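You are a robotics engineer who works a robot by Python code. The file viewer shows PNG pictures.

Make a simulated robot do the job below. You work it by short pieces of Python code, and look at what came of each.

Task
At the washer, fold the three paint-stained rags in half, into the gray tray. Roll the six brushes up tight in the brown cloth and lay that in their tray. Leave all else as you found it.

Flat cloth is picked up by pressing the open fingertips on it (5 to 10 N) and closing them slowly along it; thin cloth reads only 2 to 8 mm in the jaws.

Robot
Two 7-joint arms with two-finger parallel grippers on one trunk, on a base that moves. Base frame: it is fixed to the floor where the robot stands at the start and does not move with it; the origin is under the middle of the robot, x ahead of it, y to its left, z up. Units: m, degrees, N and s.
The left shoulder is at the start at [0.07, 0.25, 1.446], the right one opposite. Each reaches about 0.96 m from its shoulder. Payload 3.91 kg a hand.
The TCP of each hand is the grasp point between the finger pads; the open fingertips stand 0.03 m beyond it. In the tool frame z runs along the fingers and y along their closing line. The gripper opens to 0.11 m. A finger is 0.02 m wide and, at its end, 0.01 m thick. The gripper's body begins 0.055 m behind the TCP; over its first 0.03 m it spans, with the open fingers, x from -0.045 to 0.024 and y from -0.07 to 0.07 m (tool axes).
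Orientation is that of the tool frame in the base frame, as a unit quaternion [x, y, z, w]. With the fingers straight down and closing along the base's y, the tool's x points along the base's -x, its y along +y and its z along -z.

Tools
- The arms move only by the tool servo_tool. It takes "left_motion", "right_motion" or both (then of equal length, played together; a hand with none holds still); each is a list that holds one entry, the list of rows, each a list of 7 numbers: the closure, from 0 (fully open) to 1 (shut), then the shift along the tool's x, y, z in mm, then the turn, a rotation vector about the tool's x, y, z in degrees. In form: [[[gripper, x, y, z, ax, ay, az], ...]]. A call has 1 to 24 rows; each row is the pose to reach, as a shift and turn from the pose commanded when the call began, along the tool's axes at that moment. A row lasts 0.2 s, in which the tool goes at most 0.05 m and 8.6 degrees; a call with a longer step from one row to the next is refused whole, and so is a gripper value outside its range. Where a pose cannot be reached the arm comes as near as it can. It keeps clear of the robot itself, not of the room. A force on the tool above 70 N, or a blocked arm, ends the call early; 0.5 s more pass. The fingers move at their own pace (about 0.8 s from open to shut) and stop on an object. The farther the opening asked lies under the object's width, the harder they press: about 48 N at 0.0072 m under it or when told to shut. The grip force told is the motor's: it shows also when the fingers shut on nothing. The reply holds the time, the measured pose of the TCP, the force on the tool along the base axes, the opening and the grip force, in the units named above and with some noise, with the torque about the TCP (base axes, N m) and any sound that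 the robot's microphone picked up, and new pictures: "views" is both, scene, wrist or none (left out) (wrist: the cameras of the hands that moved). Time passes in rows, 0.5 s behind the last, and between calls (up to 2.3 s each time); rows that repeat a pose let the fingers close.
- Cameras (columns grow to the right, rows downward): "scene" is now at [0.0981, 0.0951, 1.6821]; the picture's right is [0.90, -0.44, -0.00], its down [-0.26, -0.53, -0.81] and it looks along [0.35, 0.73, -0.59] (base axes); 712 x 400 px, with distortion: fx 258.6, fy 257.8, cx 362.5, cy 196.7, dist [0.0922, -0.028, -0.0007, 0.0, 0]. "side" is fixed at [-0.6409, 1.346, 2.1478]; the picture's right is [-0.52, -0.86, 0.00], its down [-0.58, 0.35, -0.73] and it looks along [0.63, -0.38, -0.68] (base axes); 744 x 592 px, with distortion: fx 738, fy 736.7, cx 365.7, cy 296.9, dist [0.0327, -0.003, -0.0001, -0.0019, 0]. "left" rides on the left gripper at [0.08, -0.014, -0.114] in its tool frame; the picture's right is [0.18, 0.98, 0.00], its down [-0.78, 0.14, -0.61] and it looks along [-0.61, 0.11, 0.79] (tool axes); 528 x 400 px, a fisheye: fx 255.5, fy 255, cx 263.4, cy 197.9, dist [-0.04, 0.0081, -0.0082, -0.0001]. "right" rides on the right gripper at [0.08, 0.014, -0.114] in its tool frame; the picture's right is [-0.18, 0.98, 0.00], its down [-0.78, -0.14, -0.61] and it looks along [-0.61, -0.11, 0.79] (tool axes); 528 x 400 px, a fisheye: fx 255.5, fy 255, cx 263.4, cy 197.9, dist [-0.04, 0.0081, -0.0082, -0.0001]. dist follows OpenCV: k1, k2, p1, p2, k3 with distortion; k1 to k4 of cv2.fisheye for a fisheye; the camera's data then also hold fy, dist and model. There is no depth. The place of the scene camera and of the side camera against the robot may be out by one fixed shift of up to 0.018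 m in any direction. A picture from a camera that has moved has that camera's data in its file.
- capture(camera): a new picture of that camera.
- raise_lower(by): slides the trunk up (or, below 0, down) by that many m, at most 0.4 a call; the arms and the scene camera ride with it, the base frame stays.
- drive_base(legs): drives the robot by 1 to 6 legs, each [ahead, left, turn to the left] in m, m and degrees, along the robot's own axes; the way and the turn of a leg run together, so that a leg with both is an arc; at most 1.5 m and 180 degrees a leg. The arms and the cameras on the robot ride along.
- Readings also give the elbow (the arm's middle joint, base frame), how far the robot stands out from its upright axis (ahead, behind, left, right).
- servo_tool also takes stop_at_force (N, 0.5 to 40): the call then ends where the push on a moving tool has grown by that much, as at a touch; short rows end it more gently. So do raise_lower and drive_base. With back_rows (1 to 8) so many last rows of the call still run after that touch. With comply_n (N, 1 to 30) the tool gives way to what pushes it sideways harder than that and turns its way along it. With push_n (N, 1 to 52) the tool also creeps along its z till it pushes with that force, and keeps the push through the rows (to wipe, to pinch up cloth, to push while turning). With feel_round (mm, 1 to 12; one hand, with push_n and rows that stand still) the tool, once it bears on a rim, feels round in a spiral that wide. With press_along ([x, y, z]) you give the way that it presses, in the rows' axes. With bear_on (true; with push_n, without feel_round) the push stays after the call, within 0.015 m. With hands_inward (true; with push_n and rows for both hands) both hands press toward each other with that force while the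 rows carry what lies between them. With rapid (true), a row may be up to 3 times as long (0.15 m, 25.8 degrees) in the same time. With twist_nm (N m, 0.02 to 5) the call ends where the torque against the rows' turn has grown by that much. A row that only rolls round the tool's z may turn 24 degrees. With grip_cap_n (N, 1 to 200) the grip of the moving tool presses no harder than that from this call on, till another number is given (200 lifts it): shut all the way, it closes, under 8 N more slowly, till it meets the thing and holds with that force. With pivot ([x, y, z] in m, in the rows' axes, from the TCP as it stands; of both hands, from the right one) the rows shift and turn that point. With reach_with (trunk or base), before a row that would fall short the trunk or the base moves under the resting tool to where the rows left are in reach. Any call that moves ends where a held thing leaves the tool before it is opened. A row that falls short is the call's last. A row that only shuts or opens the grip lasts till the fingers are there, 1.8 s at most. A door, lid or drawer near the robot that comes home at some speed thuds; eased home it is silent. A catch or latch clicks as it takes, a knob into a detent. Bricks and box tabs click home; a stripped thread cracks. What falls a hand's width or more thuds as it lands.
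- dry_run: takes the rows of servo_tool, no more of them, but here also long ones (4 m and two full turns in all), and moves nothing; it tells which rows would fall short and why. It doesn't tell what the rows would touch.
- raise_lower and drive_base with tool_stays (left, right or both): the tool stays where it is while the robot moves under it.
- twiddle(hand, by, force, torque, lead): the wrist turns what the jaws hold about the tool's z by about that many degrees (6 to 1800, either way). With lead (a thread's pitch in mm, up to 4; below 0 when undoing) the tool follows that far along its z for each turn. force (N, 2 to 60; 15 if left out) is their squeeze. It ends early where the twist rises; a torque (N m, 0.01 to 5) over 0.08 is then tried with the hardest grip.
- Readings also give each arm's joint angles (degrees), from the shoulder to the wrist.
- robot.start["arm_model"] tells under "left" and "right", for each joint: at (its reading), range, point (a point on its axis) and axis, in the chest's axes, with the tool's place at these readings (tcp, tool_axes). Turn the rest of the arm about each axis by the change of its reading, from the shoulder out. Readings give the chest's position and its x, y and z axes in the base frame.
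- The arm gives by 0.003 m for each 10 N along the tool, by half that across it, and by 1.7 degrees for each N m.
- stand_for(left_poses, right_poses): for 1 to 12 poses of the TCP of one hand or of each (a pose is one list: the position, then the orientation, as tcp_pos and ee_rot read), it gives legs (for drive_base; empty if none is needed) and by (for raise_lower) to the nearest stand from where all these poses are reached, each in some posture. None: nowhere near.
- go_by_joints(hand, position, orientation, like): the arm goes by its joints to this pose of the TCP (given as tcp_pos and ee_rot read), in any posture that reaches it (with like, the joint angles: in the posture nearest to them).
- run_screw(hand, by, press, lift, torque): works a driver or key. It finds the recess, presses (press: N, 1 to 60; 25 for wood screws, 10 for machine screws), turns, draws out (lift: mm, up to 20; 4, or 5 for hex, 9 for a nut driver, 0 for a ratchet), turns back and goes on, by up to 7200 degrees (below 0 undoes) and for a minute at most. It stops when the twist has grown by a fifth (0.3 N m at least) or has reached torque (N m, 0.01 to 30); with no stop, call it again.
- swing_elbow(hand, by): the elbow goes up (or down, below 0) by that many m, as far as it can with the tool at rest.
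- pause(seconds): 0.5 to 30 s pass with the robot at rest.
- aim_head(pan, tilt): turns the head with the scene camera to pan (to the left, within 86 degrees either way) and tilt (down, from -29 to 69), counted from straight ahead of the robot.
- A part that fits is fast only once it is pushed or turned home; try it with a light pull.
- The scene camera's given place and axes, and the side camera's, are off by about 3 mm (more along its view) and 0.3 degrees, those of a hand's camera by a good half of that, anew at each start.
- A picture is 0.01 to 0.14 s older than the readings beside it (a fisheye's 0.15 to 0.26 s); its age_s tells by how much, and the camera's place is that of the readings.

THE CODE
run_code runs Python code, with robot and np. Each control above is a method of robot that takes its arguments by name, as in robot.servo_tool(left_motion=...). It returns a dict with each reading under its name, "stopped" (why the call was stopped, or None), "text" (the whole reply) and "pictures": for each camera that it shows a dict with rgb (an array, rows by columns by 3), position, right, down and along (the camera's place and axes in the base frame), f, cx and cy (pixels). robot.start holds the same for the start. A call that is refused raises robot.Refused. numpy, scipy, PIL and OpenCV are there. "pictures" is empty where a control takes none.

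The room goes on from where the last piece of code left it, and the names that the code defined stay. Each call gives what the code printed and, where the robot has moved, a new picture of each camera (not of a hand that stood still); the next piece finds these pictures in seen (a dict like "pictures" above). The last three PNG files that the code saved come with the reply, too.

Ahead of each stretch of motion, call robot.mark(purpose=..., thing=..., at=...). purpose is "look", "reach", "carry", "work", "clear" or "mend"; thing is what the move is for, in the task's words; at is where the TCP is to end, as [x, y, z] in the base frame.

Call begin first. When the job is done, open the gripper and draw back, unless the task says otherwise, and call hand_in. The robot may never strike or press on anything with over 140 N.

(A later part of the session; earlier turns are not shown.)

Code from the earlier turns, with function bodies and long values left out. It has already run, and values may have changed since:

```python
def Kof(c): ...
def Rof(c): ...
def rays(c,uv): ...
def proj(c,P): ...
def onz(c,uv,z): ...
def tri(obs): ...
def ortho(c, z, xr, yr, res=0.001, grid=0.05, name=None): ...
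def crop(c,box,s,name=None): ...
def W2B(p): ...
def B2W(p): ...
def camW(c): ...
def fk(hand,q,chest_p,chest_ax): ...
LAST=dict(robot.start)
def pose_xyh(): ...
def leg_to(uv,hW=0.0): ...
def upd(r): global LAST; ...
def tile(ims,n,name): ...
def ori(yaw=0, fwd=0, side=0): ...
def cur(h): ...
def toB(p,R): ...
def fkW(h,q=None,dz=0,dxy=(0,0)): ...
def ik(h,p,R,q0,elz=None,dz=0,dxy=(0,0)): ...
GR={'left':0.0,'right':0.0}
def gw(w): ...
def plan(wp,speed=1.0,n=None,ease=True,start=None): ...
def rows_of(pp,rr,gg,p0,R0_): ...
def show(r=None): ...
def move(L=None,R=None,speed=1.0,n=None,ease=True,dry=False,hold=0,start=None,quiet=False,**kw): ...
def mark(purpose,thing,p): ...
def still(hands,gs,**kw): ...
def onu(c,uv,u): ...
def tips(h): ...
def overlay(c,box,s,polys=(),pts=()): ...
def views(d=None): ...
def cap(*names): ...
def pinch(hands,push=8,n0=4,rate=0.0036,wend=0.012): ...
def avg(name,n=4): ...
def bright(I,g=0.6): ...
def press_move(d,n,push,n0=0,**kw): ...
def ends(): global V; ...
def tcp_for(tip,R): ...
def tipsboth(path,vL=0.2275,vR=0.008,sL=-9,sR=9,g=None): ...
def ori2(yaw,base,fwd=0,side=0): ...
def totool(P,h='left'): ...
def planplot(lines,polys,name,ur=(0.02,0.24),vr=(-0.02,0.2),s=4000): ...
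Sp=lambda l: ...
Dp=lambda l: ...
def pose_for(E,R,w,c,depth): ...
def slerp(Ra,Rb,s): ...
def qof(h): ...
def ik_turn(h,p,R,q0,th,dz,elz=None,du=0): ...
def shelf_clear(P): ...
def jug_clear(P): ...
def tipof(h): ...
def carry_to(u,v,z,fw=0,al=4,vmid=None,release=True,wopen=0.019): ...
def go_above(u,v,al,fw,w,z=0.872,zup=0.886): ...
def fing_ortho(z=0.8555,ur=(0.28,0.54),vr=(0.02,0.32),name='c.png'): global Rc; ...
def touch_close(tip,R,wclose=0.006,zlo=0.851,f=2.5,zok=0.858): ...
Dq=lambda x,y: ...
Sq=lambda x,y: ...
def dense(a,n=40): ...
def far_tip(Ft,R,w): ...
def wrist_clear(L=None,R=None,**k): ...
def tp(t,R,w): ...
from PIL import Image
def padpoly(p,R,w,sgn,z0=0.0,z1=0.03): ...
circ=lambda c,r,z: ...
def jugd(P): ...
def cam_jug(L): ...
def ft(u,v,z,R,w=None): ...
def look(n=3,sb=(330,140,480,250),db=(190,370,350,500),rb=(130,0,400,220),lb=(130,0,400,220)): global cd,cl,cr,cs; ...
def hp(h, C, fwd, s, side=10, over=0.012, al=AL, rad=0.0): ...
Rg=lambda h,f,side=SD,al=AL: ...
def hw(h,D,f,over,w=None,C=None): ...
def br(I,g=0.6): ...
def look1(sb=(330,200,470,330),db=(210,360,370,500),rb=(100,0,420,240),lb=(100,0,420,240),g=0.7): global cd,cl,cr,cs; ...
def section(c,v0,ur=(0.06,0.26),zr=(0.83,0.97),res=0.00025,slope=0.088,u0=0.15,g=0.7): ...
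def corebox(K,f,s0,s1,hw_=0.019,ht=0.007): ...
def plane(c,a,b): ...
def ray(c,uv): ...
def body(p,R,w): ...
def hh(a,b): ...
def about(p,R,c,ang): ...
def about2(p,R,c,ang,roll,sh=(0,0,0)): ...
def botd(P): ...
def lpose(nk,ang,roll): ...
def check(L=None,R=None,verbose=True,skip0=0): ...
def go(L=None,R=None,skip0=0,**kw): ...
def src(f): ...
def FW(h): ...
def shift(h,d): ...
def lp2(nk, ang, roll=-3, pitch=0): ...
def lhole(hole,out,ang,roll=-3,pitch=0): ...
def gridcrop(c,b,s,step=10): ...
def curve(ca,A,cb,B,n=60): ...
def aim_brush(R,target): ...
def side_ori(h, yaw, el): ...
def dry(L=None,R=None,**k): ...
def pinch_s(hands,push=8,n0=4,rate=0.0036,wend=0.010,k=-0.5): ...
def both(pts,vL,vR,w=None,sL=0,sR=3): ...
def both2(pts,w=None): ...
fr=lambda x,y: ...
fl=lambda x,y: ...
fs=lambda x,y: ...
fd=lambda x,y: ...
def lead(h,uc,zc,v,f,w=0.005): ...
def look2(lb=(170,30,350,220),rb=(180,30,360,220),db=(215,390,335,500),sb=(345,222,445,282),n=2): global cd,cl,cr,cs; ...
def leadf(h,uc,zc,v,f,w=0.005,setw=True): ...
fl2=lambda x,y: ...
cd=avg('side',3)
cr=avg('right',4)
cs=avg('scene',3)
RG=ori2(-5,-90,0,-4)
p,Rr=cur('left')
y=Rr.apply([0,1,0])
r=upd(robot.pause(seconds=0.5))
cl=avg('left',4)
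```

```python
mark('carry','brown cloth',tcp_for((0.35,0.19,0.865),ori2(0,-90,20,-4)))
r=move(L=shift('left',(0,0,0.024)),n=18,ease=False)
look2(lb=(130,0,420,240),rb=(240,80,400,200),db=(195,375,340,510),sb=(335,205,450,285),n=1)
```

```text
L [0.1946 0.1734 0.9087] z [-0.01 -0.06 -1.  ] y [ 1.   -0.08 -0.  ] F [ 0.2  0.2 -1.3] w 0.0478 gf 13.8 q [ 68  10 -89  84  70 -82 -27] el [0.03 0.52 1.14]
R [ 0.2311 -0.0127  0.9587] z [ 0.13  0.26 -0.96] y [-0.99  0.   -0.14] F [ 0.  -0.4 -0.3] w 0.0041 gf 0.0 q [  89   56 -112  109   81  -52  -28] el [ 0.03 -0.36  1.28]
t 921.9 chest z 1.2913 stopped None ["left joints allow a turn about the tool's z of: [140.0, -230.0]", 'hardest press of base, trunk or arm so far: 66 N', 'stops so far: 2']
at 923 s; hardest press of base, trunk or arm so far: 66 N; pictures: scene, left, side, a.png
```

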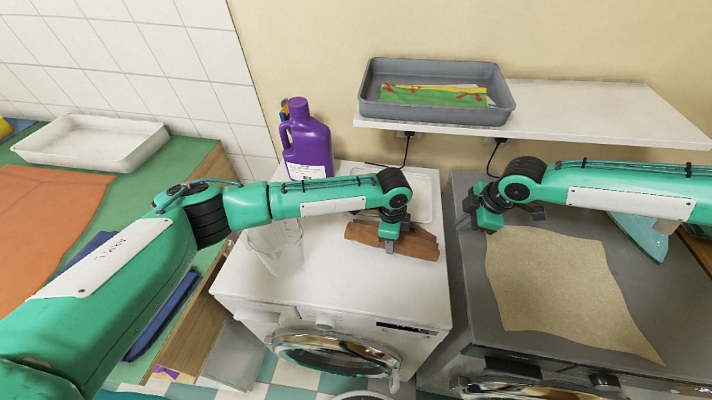

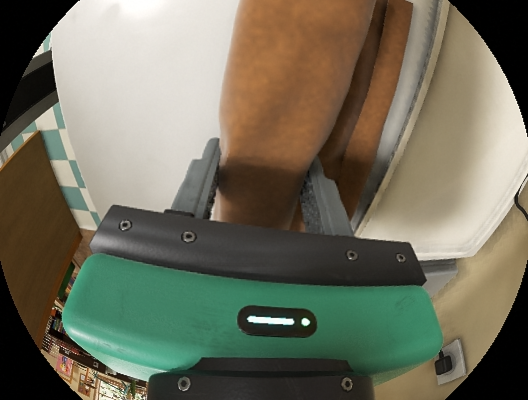

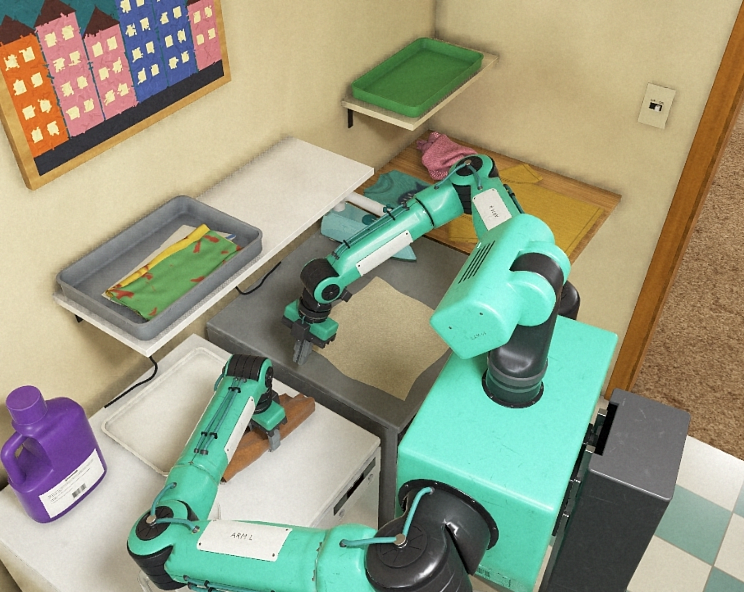

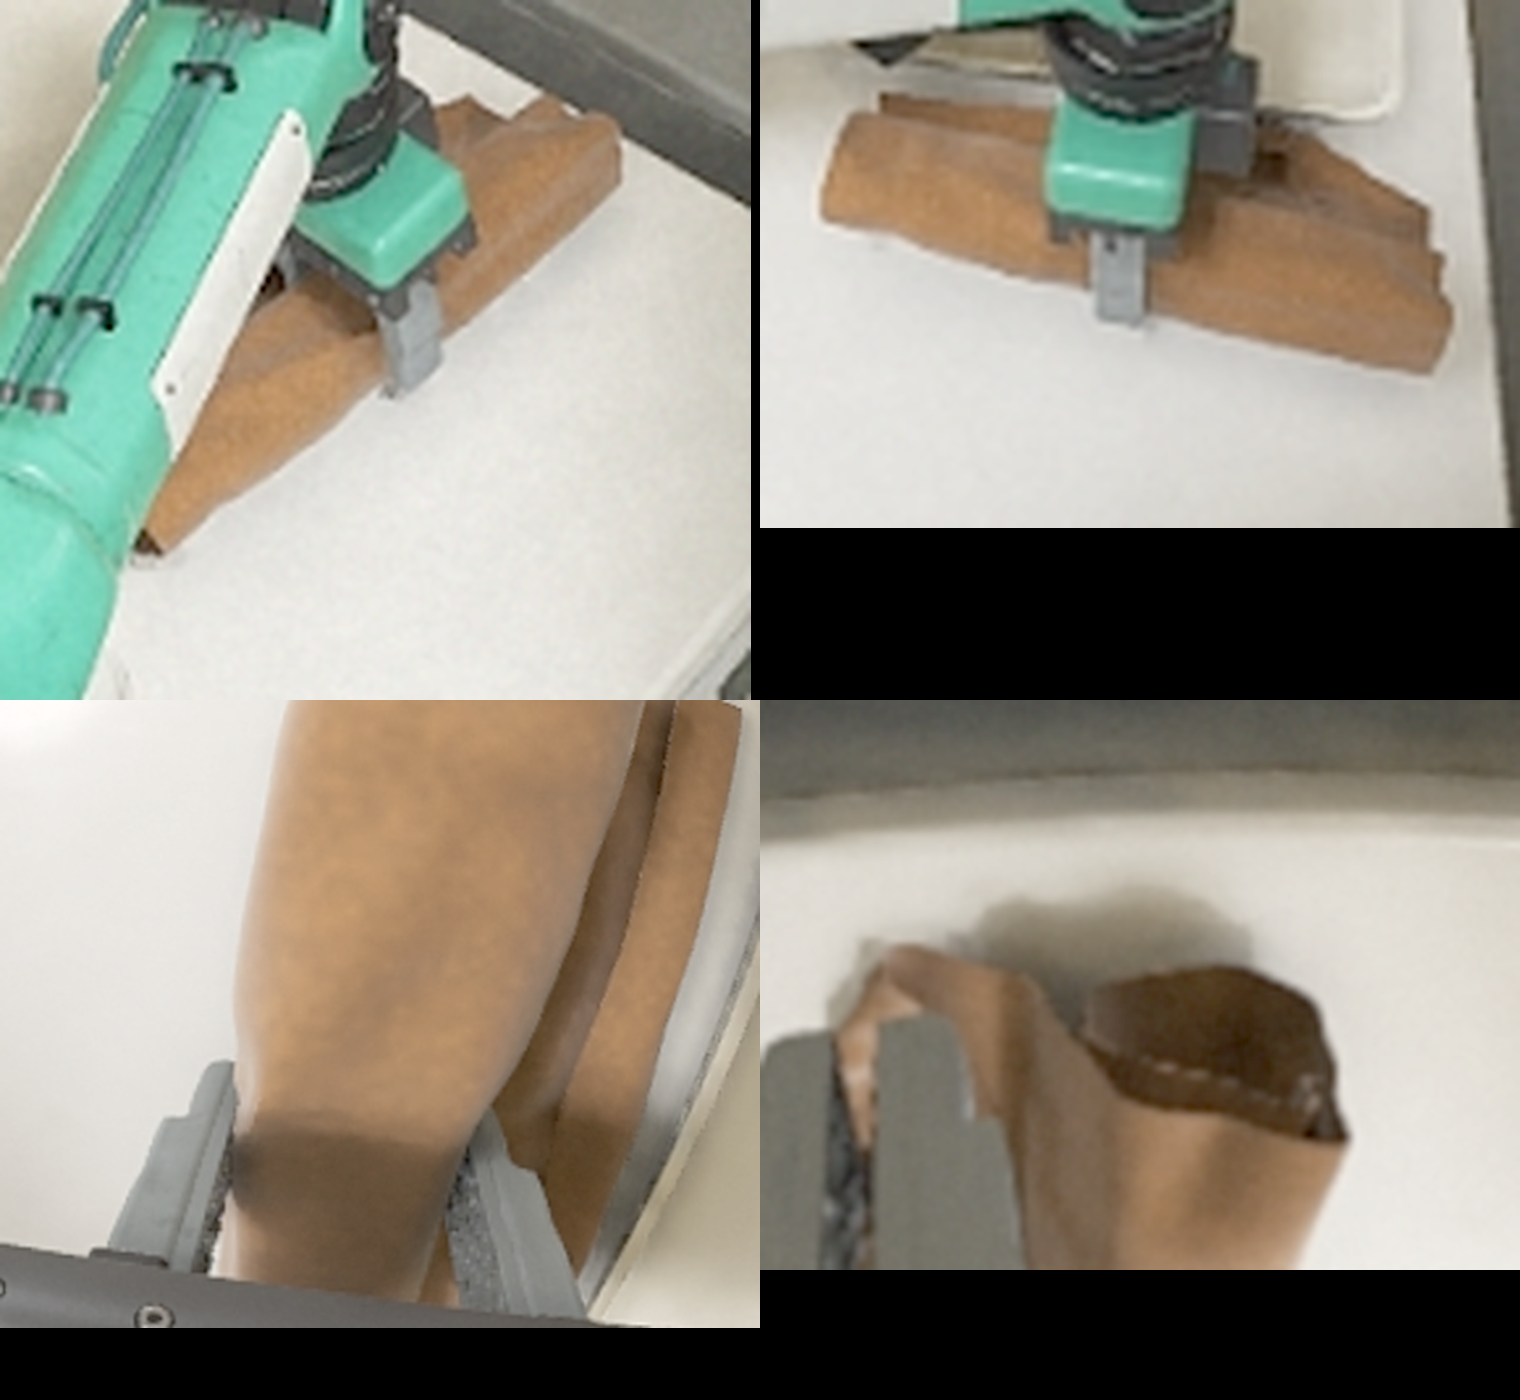

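```python
RG0=ori2(-1,-90,8,-4)
Lp=[ft(0.197,0.174,0.905,slerp(RG,RG0,0.3)),ft(0.203,0.185,0.957,RG0)]
r=go(L=Lp,n=11)
look2(lb=(130,0,420,240),rb=(130,60,420,260),db=(190,340,350,510),sb=(325,190,460,290),n=3)
```

```text
{'left': {'shelf': 0.141, 'jug': 0.089, 'bottle': 0.191, 'armjug': 0.138}} hands 0.116 OK
L [0.1984 0.187  0.9869] z [ 0.14 -0.07 -0.99] y [ 0.99 -0.02  0.14] F [ 0.2  0.4 -1.5] w 0.0478 gf 13.3 q [ 72  14 -86  95  66 -85 -19] el [0.04 0.55 1.17]
R [ 0.2311 -0.0127  0.9586] z [ 0.13  0.26 -0.96] y [-0.99  0.   -0.14] F [ 0.2 -0.4 -0.2] w 0.0041 gf 0.0 q [  89   56 -112  109   81  -52  -28] el [ 0.03 -0.36  1.28]
t 927.7 chest z 1.2913 stopped None ["left joints allow a turn about the tool's z of: [150.0, -220.0]", 'hardest press of base, trunk or arm so far: 66 N', 'stops so far: 2']
at 930 s; hardest press of base, trunk or arm so far: 66 N; pictures: scene, left, side, a.png
```

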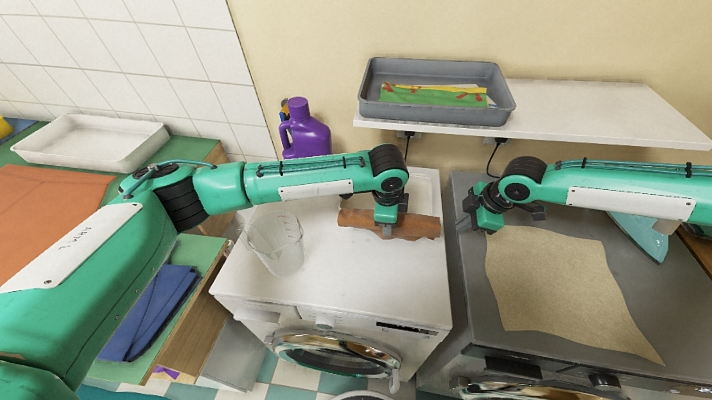

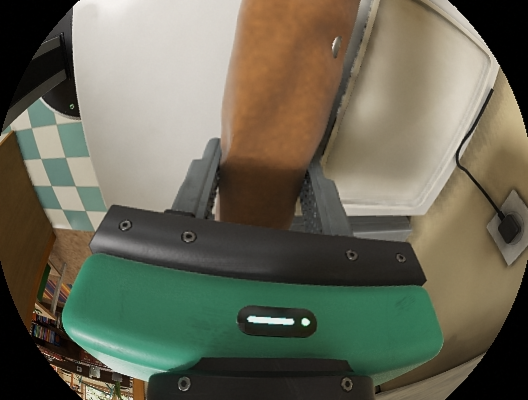

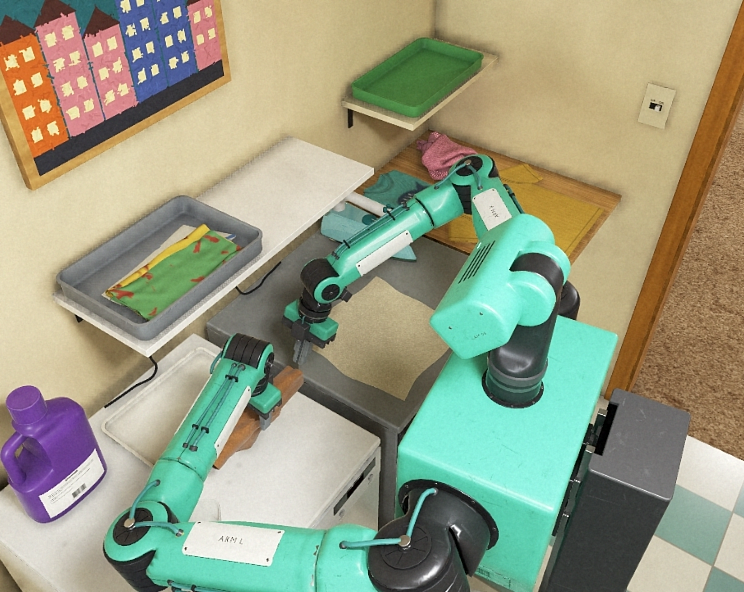

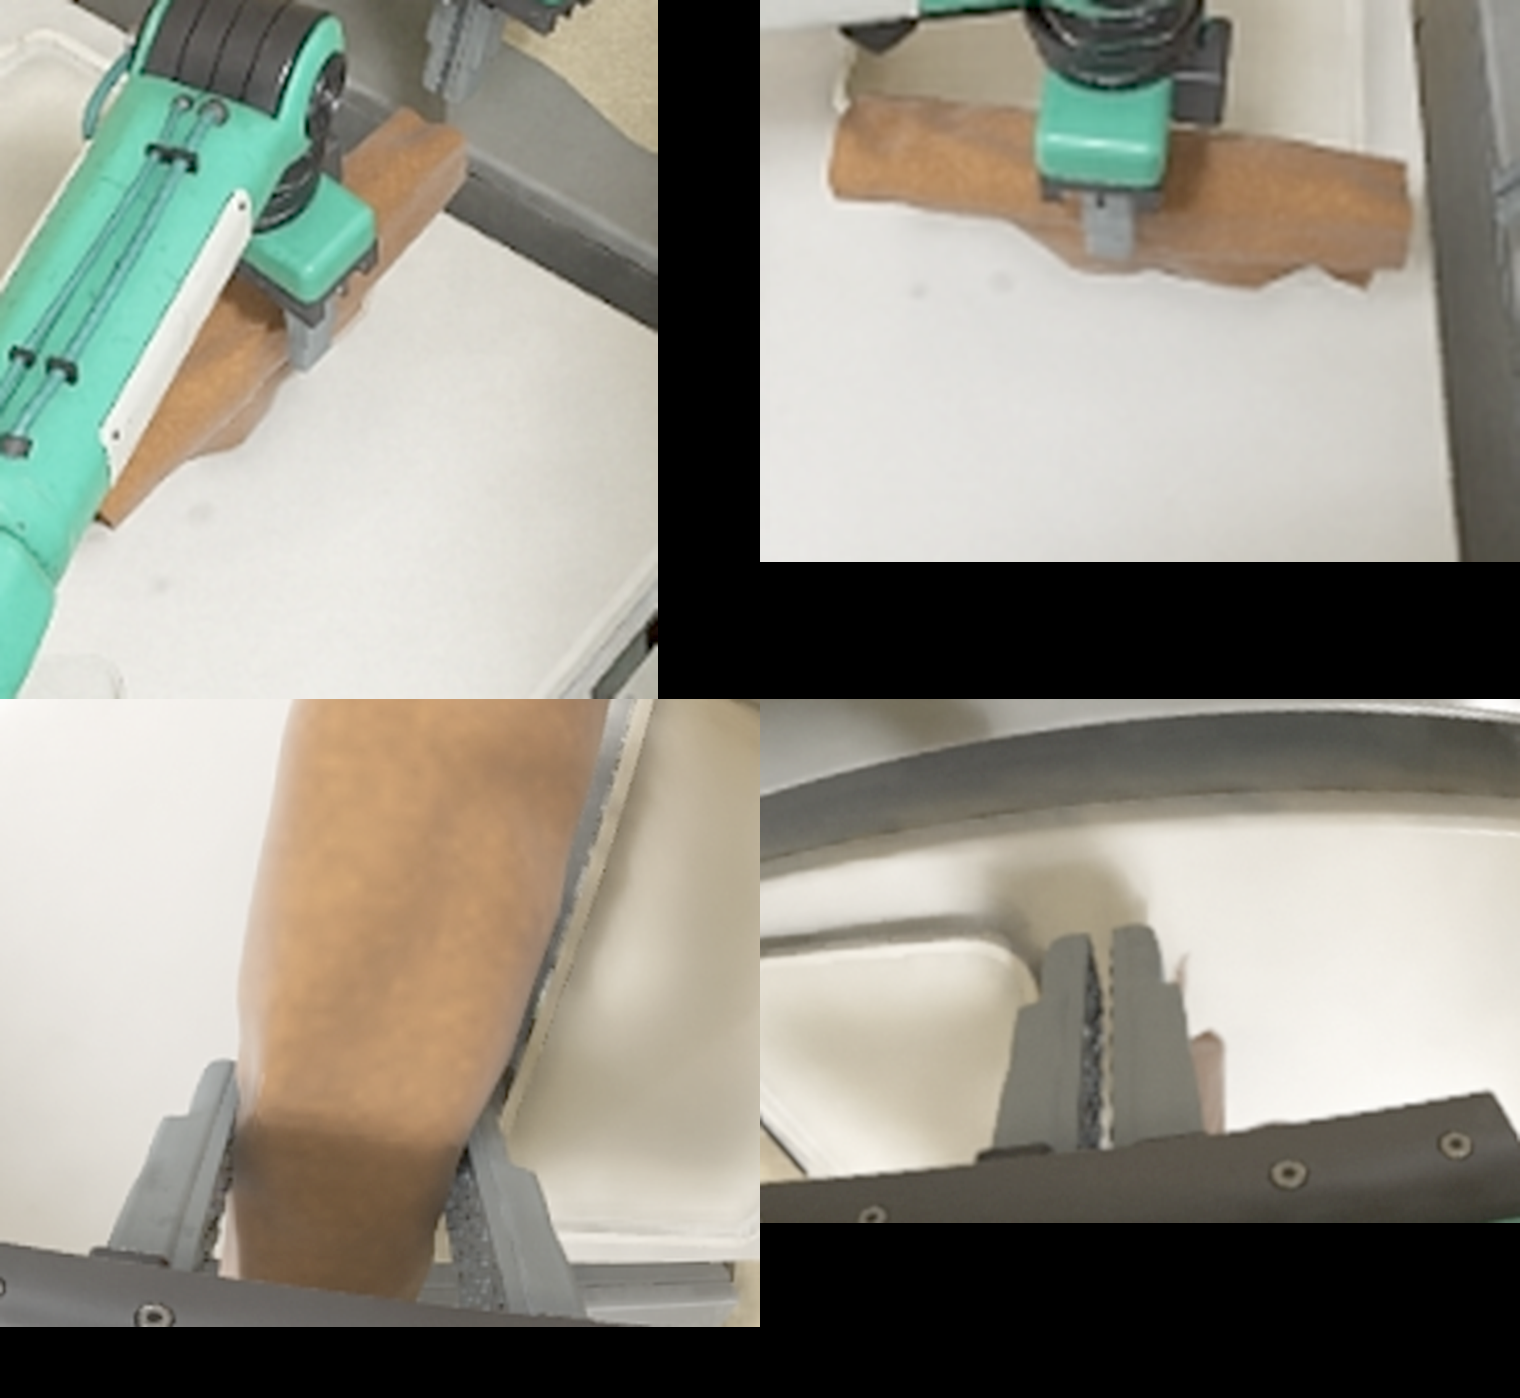

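```python
ims=[br(crop(seen['left'] if False else avg('left',1),(290,0,380,110),5),0.8) for i in range(3)]
ims.append(br(Image.fromarray(seen['left']['rgb']).crop((290,0,380,110)).resize((450,550),Image.BICUBIC),0.8))
tile(ims,4,'a.png')
fs=lambda x,y:(325+(x-760)/5.63-0.5,190+y/5.63-0.5); fd=lambda x,y:(190+x/4.118-0.5,340+y/4.118-0.5)
for p in ((1020,228),(1075,268),(1140,268),(1255,288),(1315,265),(1370,290)):
    d=rays(cs,fs(*p))[0]; o=cs['position']; print(p,[np.round(o+d*(u-o[0])/d[0],3) for u in (0.21,0.225)])
print(tri([(cs,fs(1075,268)),(cd,fd(238,446))]),tri([(cs,fs(1370,290)),(cr,(130+(1185-760)/2.62,60+(955-700)/2.62))]))
print(LAST['left_grip_width'])
```

```text
(1020, 228) [array([0.21 , 0.229, 0.903]), array([0.225, 0.231, 0.881])]
(1075, 268) [array([0.21 , 0.2  , 0.873]), array([0.225, 0.201, 0.85 ])]
(1140, 268) [array([0.21 , 0.168, 0.88 ]), array([0.225, 0.167, 0.858])]
(1255, 288) [array([0.21 , 0.11 , 0.875]), array([0.225, 0.107, 0.852])]
(1315, 265) [array([0.21 , 0.085, 0.901]), array([0.225, 0.081, 0.879])]
(1370, 290) [array([0.21 , 0.056, 0.886]), array([0.225, 0.051, 0.863])]
(array([0.2193, 0.2004, 0.8607]), [0.001, 0.001]) (array([0.2222, 0.0524, 0.8693]), [0.0013, 0.0013])
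0.0478
at 932 s; hardest press of base, trunk or arm so far: 66 N; pictures: a.png
```

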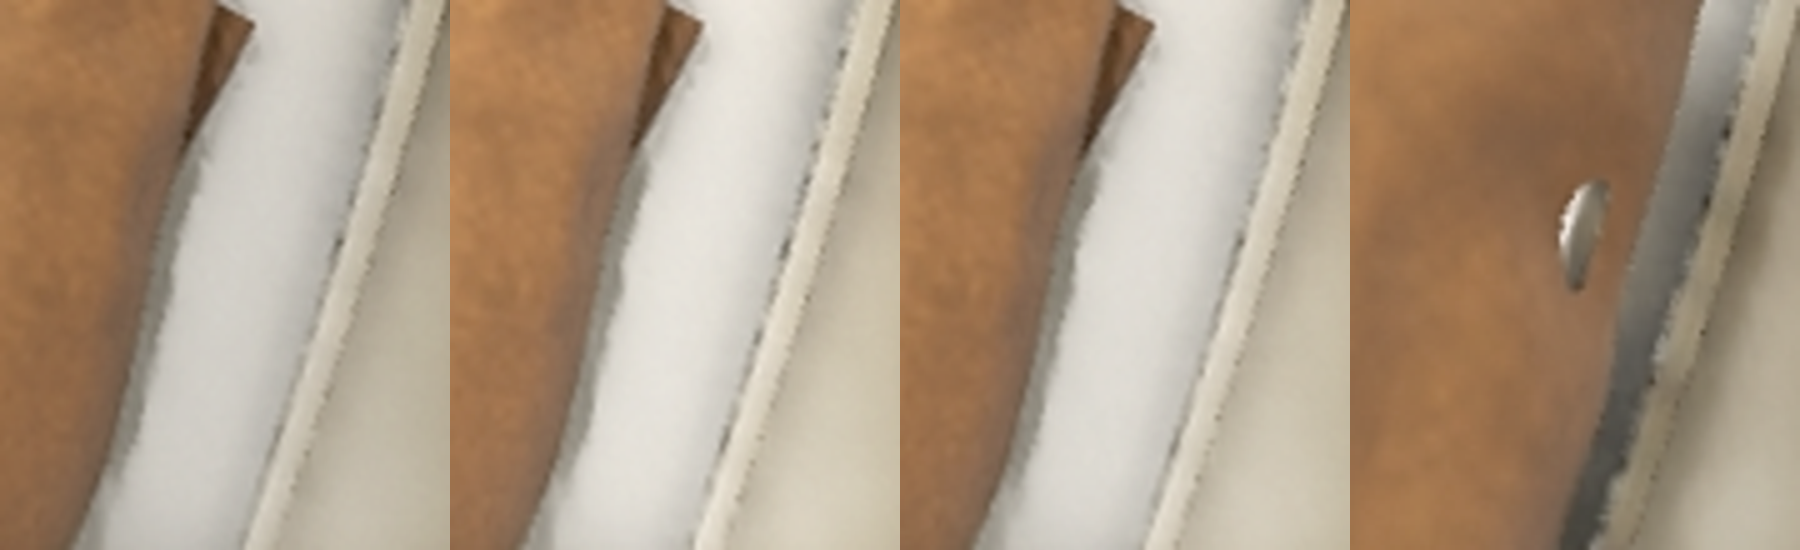

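```python
look2(lb=(130,0,420,240),rb=(130,60,420,260),db=(190,340,350,510),sb=(325,190,460,290),n=3)
tile([br(ortho(c,z,(0.13,0.32),(0.02,0.32),res=0.0004,grid=0.01),0.8) for c,z in ((cs,0.864),(cd,0.864),(cl,0.864),(cr,0.858))],2,'b.png')
```

```text
at 932 s; hardest press of base, trunk or arm so far: 66 N; pictures: a.png, b.png
```

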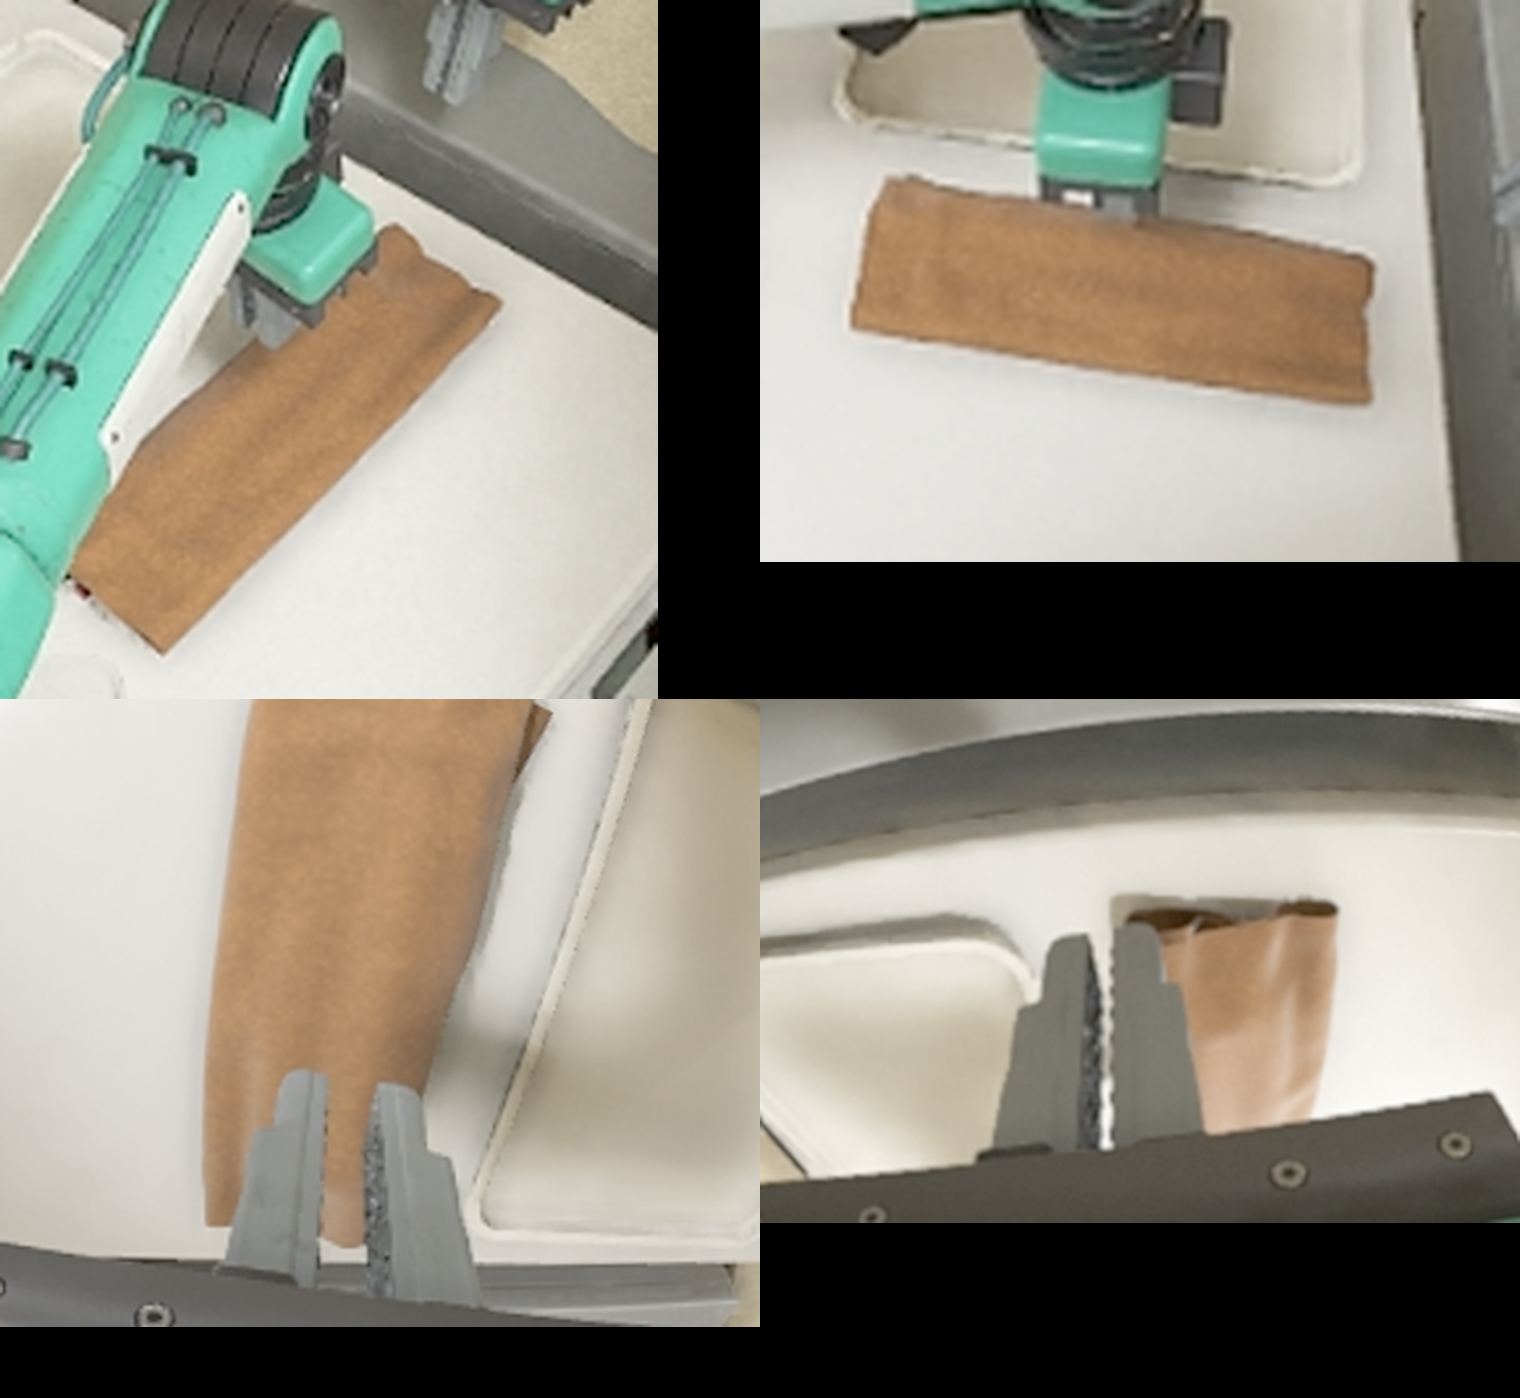

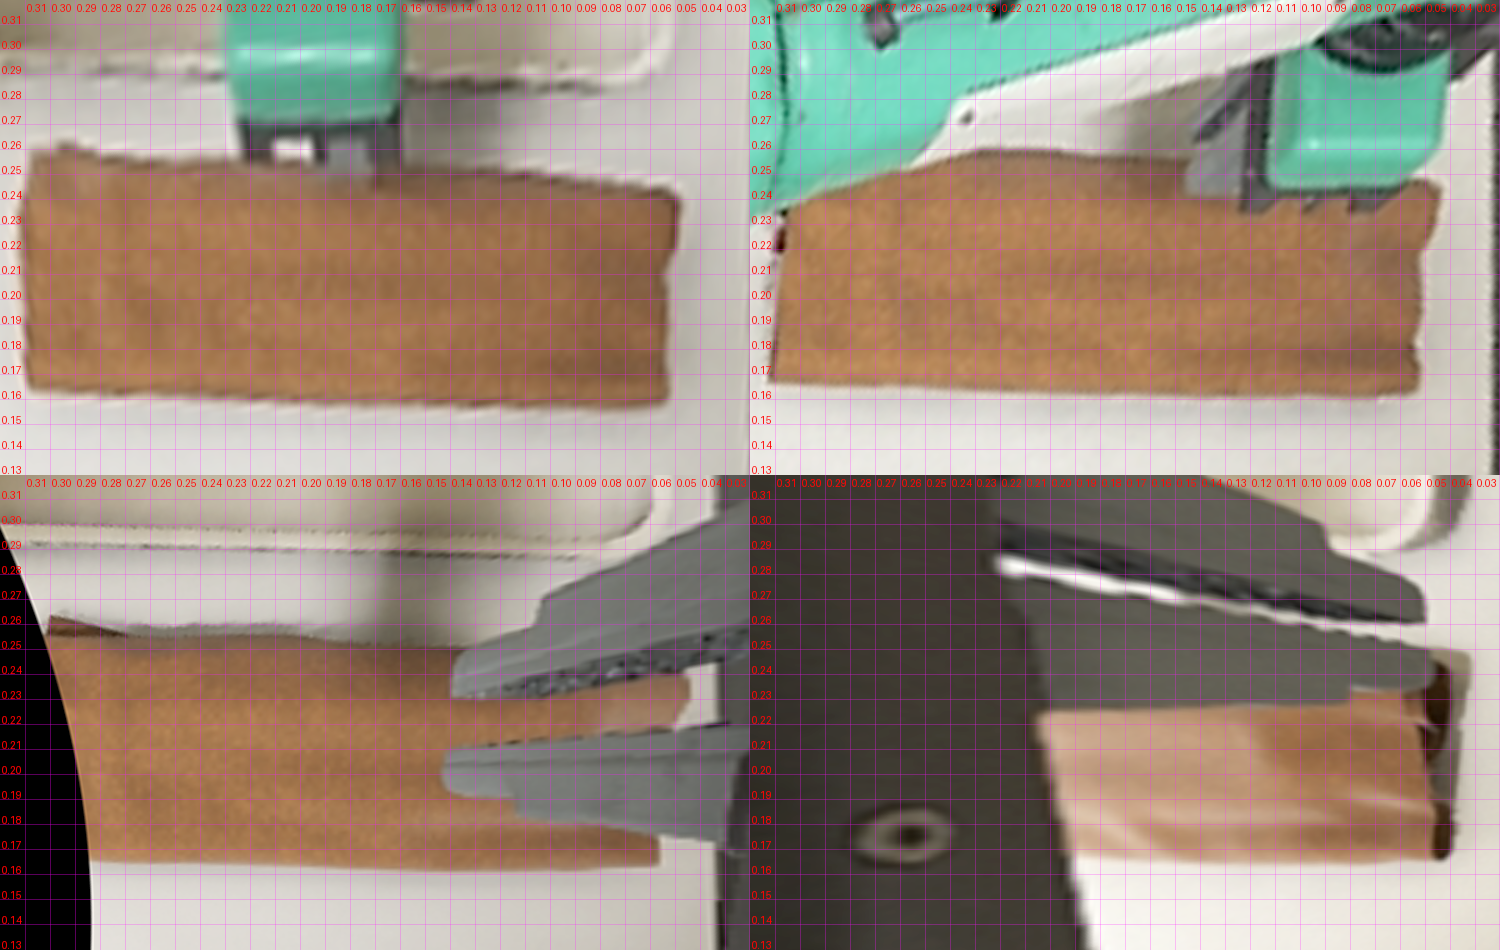

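```python
r=upd(robot.pause(seconds=0.5)); GR['left']=1.0
print(r['left_grip_width'])
RLv=ori2(0,-90,5,-52); RRv=ori2(0,90,0,58)
Lp=[ft(0.23,0.21,0.95,slerp(cur('left')[1],RLv,0.5),0.04),ft(0.25,0.225,0.935,RLv,0.06)]
Rp=[ft(0.222,0.06,0.935,slerp(cur('right')[1],RRv,0.55),0.04),ft(0.205,0.12,0.925,RRv,0.06)]
mark('look','brown cloth',Rp[-1][0])
r=go(L=Lp,R=Rp,speed=0.9,grip_cap_n=200)
cl=avg('left',4); cr=avg('right',4)
tile([br(crop(cl,(80,0,400,150),4.5),0.55),br(crop(cr,(110,0,430,150),4.5),0.55)],1,'a.png')
```

```text
0.0
{'left': {'shelf': 0.126, 'jug': 0.038, 'bottle': 0.095, 'armjug': 0.087}, 'right': {'shelf': 0.126, 'jug': 0.248, 'bottle': 0.3, 'armjug': 0.451}} hands 0.095 OK
L [0.248  0.2489 0.9536] z [ 0.06 -0.79 -0.61] y [1.   0.   0.09] F [ 1.5  0.2 -0.3] w 0.0609 gf 0.0 q [ 52  27 -65  84  98 -57 -64] el [-0.06  0.63  1.07]
R [0.2051 0.0953 0.9409] z [-0.    0.85 -0.53] y [-1. -0.  0.] F [ 0.2  0.  -0.5] w 0.0609 gf 0.0 q [ 61  54 -90 102 127 -31 -73] el [ 0.01 -0.35  1.17]
t 935.6 chest z 1.2923 stopped None ["left joints allow a turn about the tool's z of: [100.0, -270.0]", "right joints allow a turn about the tool's z of: [270.0, -110.0]", 'hardest press of base, trunk or arm so far: 66 N', 'stops so far: 2']
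at 936 s; hardest press of base, trunk or arm so far: 66 N; pictures: scene, right, left, side, a.png
```

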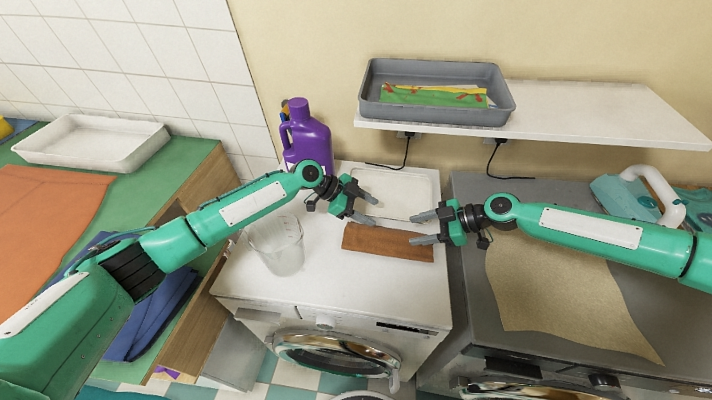

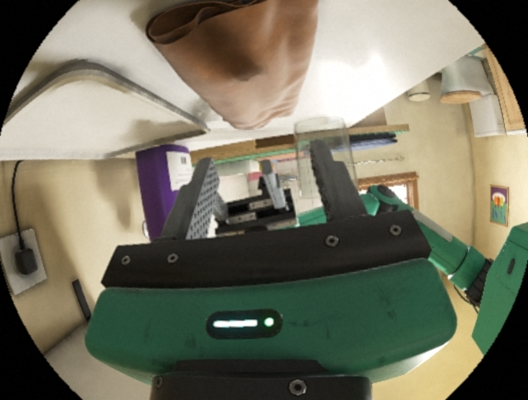

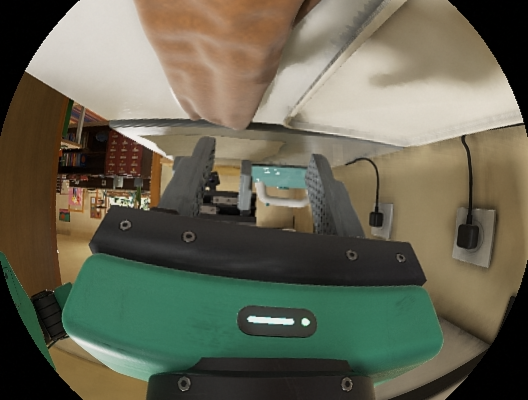

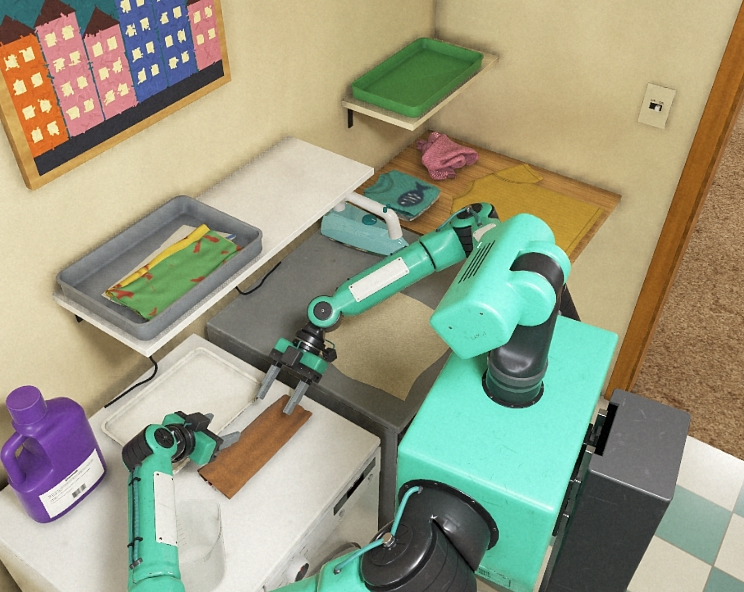

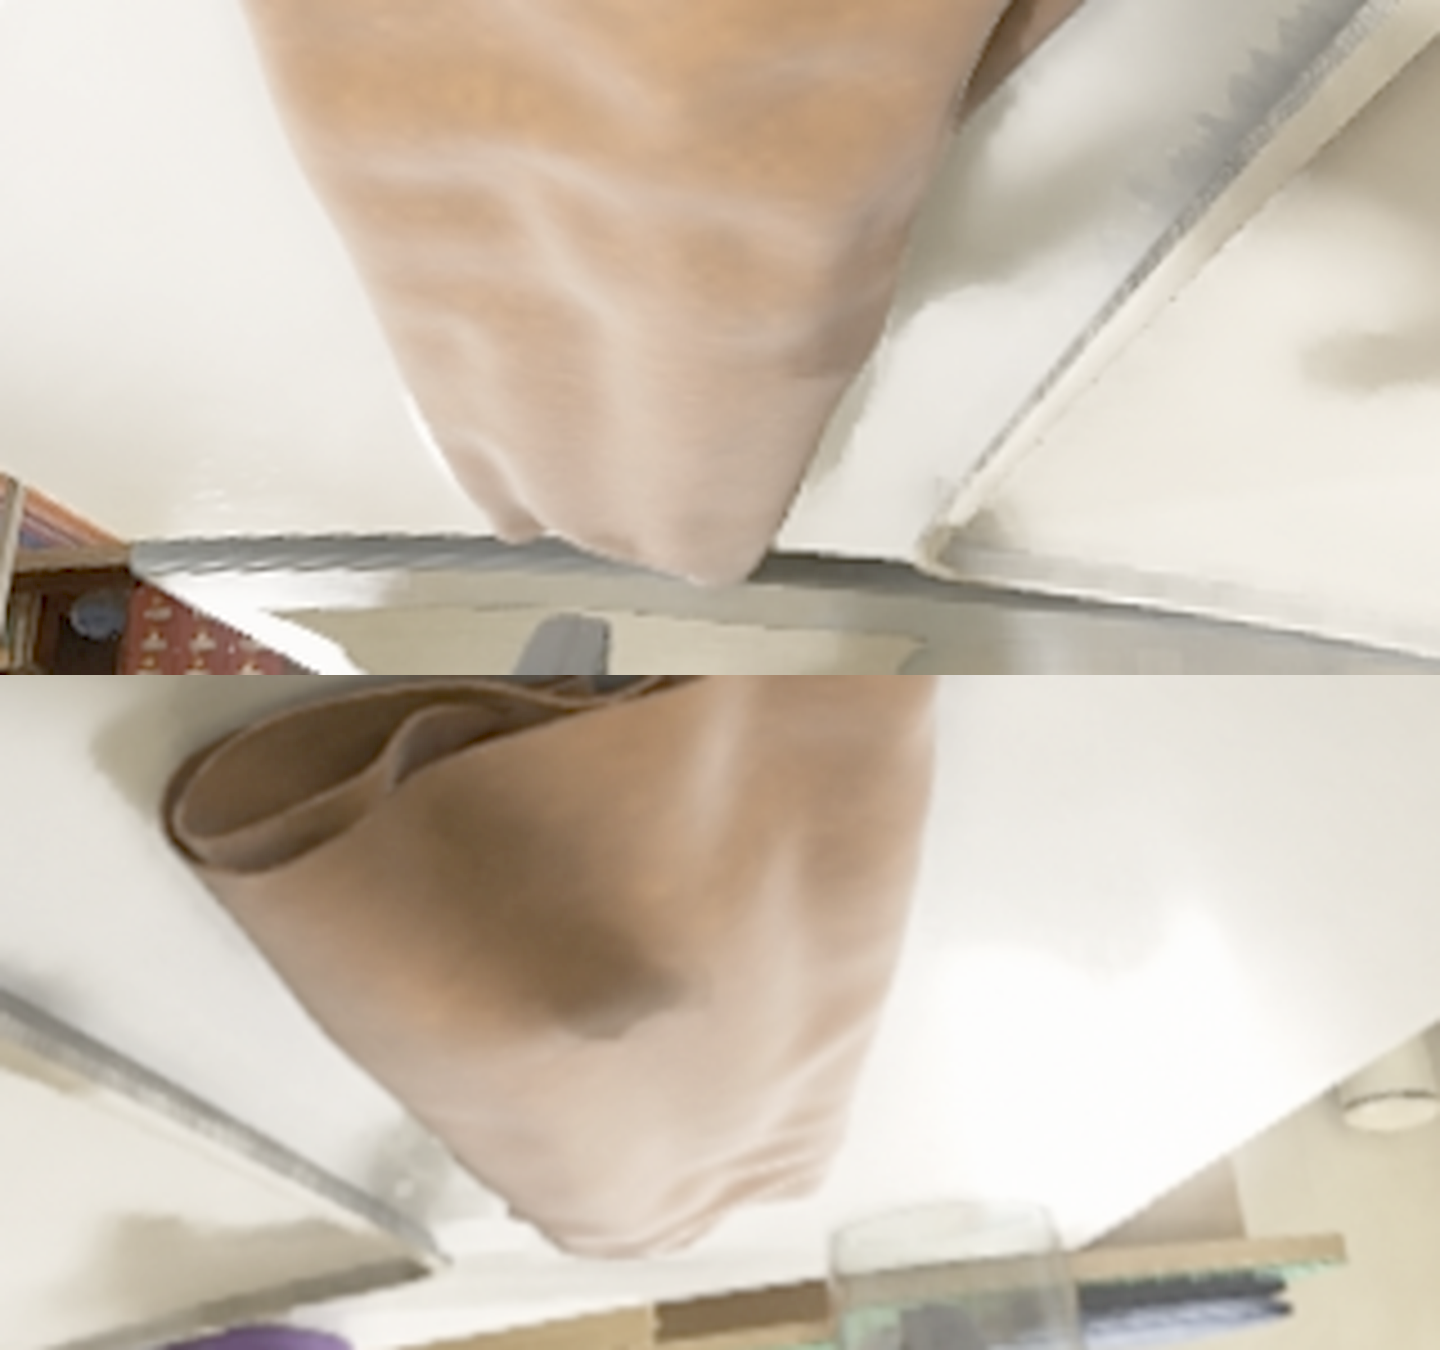

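```python
RLv2=ori2(0,-90,0,-46)
r=go(L=[ft(0.255,0.275,0.925,RLv2,0.06)],R=[ft(0.205,0.075,0.92,ori2(0,90,0,56),0.06)],speed=0.8,quiet=True)
cl=avg('left',5); cr=avg('right',5); cd=avg('side',4)
tile([br(crop(cl,(110,0,350,100),6),0.5),br(crop(cr,(140,0,380,100),6),0.5)],1,'a.png')
br(crop(cd,(185,455,245,510),14),0.6).save('b.png')
```

```text
{'left': {'shelf': 0.164, 'jug': 0.032, 'bottle': 0.075, 'armjug': 0.076}, 'right': {'shelf': 0.165, 'jug': 0.27, 'bottle': 0.32, 'armjug': 0.469}} hands 0.141 NOT OK
Traceback (most recent call last):
  File "code329", line 2, in <module>
    r=go(L=[ft(0.255,0.275,0.925,RLv2,0.06)],R=[ft(0.205,0.075,0.92,ori2(0,90,0,56),0.06)],speed=0.8,quiet=True)
  File "code192", line 22, in go
    if not check(L,R,skip0=skip0): raise RuntimeError('clearance')
                                   ^^^^^^^^^^^^^^^^^^^^^^^^^^^^^^^
RuntimeError: clearance
at 936 s; hardest press of base, trunk or arm so far: 66 N; pictures: none, as the robot has not moved
```

```python
RLv2=ori2(0,-90,0,-38)
r=go(L=[ft(0.255,0.275,0.92,RLv2,0.06)],R=[ft(0.205,0.075,0.92,ori2(0,90,0,56),0.06)],speed=0.8,quiet=True)
cl=avg('left',5); cr=avg('right',5); cd=avg('side',4)
tile([br(crop(cl,(110,0,350,100),6),0.5),br(crop(cr,(140,0,380,100),6),0.5)],1,'a.png')
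br(crop(cd,(185,455,245,510),14),0.6).save('b.png')
```

```text
{'left': {'shelf': 0.149, 'jug': 0.034, 'bottle': 0.076, 'armjug': 0.075}, 'right': {'shelf': 0.165, 'jug': 0.259, 'bottle': 0.31, 'armjug': 0.46}} hands 0.117 NOT OK
Traceback (most recent call last):
  File "code330", line 2, in <module>
    r=go(L=[ft(0.255,0.275,0.92,RLv2,0.06)],R=[ft(0.205,0.075,0.92,ori2(0,90,0,56),0.06)],speed=0.8,quiet=True)
  File "code192", line 22, in go
    if not check(L,R,skip0=skip0): raise RuntimeError('clearance')
                                   ^^^^^^^^^^^^^^^^^^^^^^^^^^^^^^^
RuntimeError: clearance
at 936 s; hardest press of base, trunk or arm so far: 66 N; pictures: none, as the robot has not moved
```

```python
r=upd(robot.swing_elbow(hand='left',by=0.08)); show(r)
RLv2=ori2(0,-90,0,-44)
r=go(L=[ft(0.255,0.275,0.925,RLv2,0.06)],R=[ft(0.205,0.075,0.92,ori2(0,90,0,56),0.06)],speed=0.8,quiet=True)
cl=avg('left',5); cr=avg('right',5); cd=avg('side',4)
tile([br(crop(cl,(110,0,350,100),6),0.5),br(crop(cr,(140,0,380,100),6),0.5)],1,'a.png')
br(crop(cd,(185,455,245,510),14),0.6).save('b.png')
```

```text
L [0.2487 0.2485 0.953 ] z [ 0.06 -0.79 -0.61] y [1.   0.01 0.09] F [ 1.3  0.5 -0.4] w 0.0609 gf 0.0 q [ 67  30 -89  84 117 -43 -70] el [-0.02  0.65  1.16]
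R [0.2053 0.0952 0.941 ] z [-0.    0.85 -0.53] y [-1. -0.  0.] F [ 0.2 -0.2 -0.4] w 0.0609 gf 0.1 q [ 61  55 -90 102 127 -31 -73] el [ 0.01 -0.35  1.17]
t 936.7 chest z 1.2919 stopped None ['hardest press of base, trunk or arm so far: 66 N', 'stops so far: 2']
{'left': {'shelf': 0.161, 'jug': 0.032, 'bottle': 0.075, 'armjug': 0.083}, 'right': {'shelf': 0.166, 'jug': 0.262, 'bottle': 0.313, 'armjug': 0.469}} hands 0.125 OK
at 938 s; hardest press of base, trunk or arm so far: 66 N; pictures: scene, right, left, side, a.png, b.png
```

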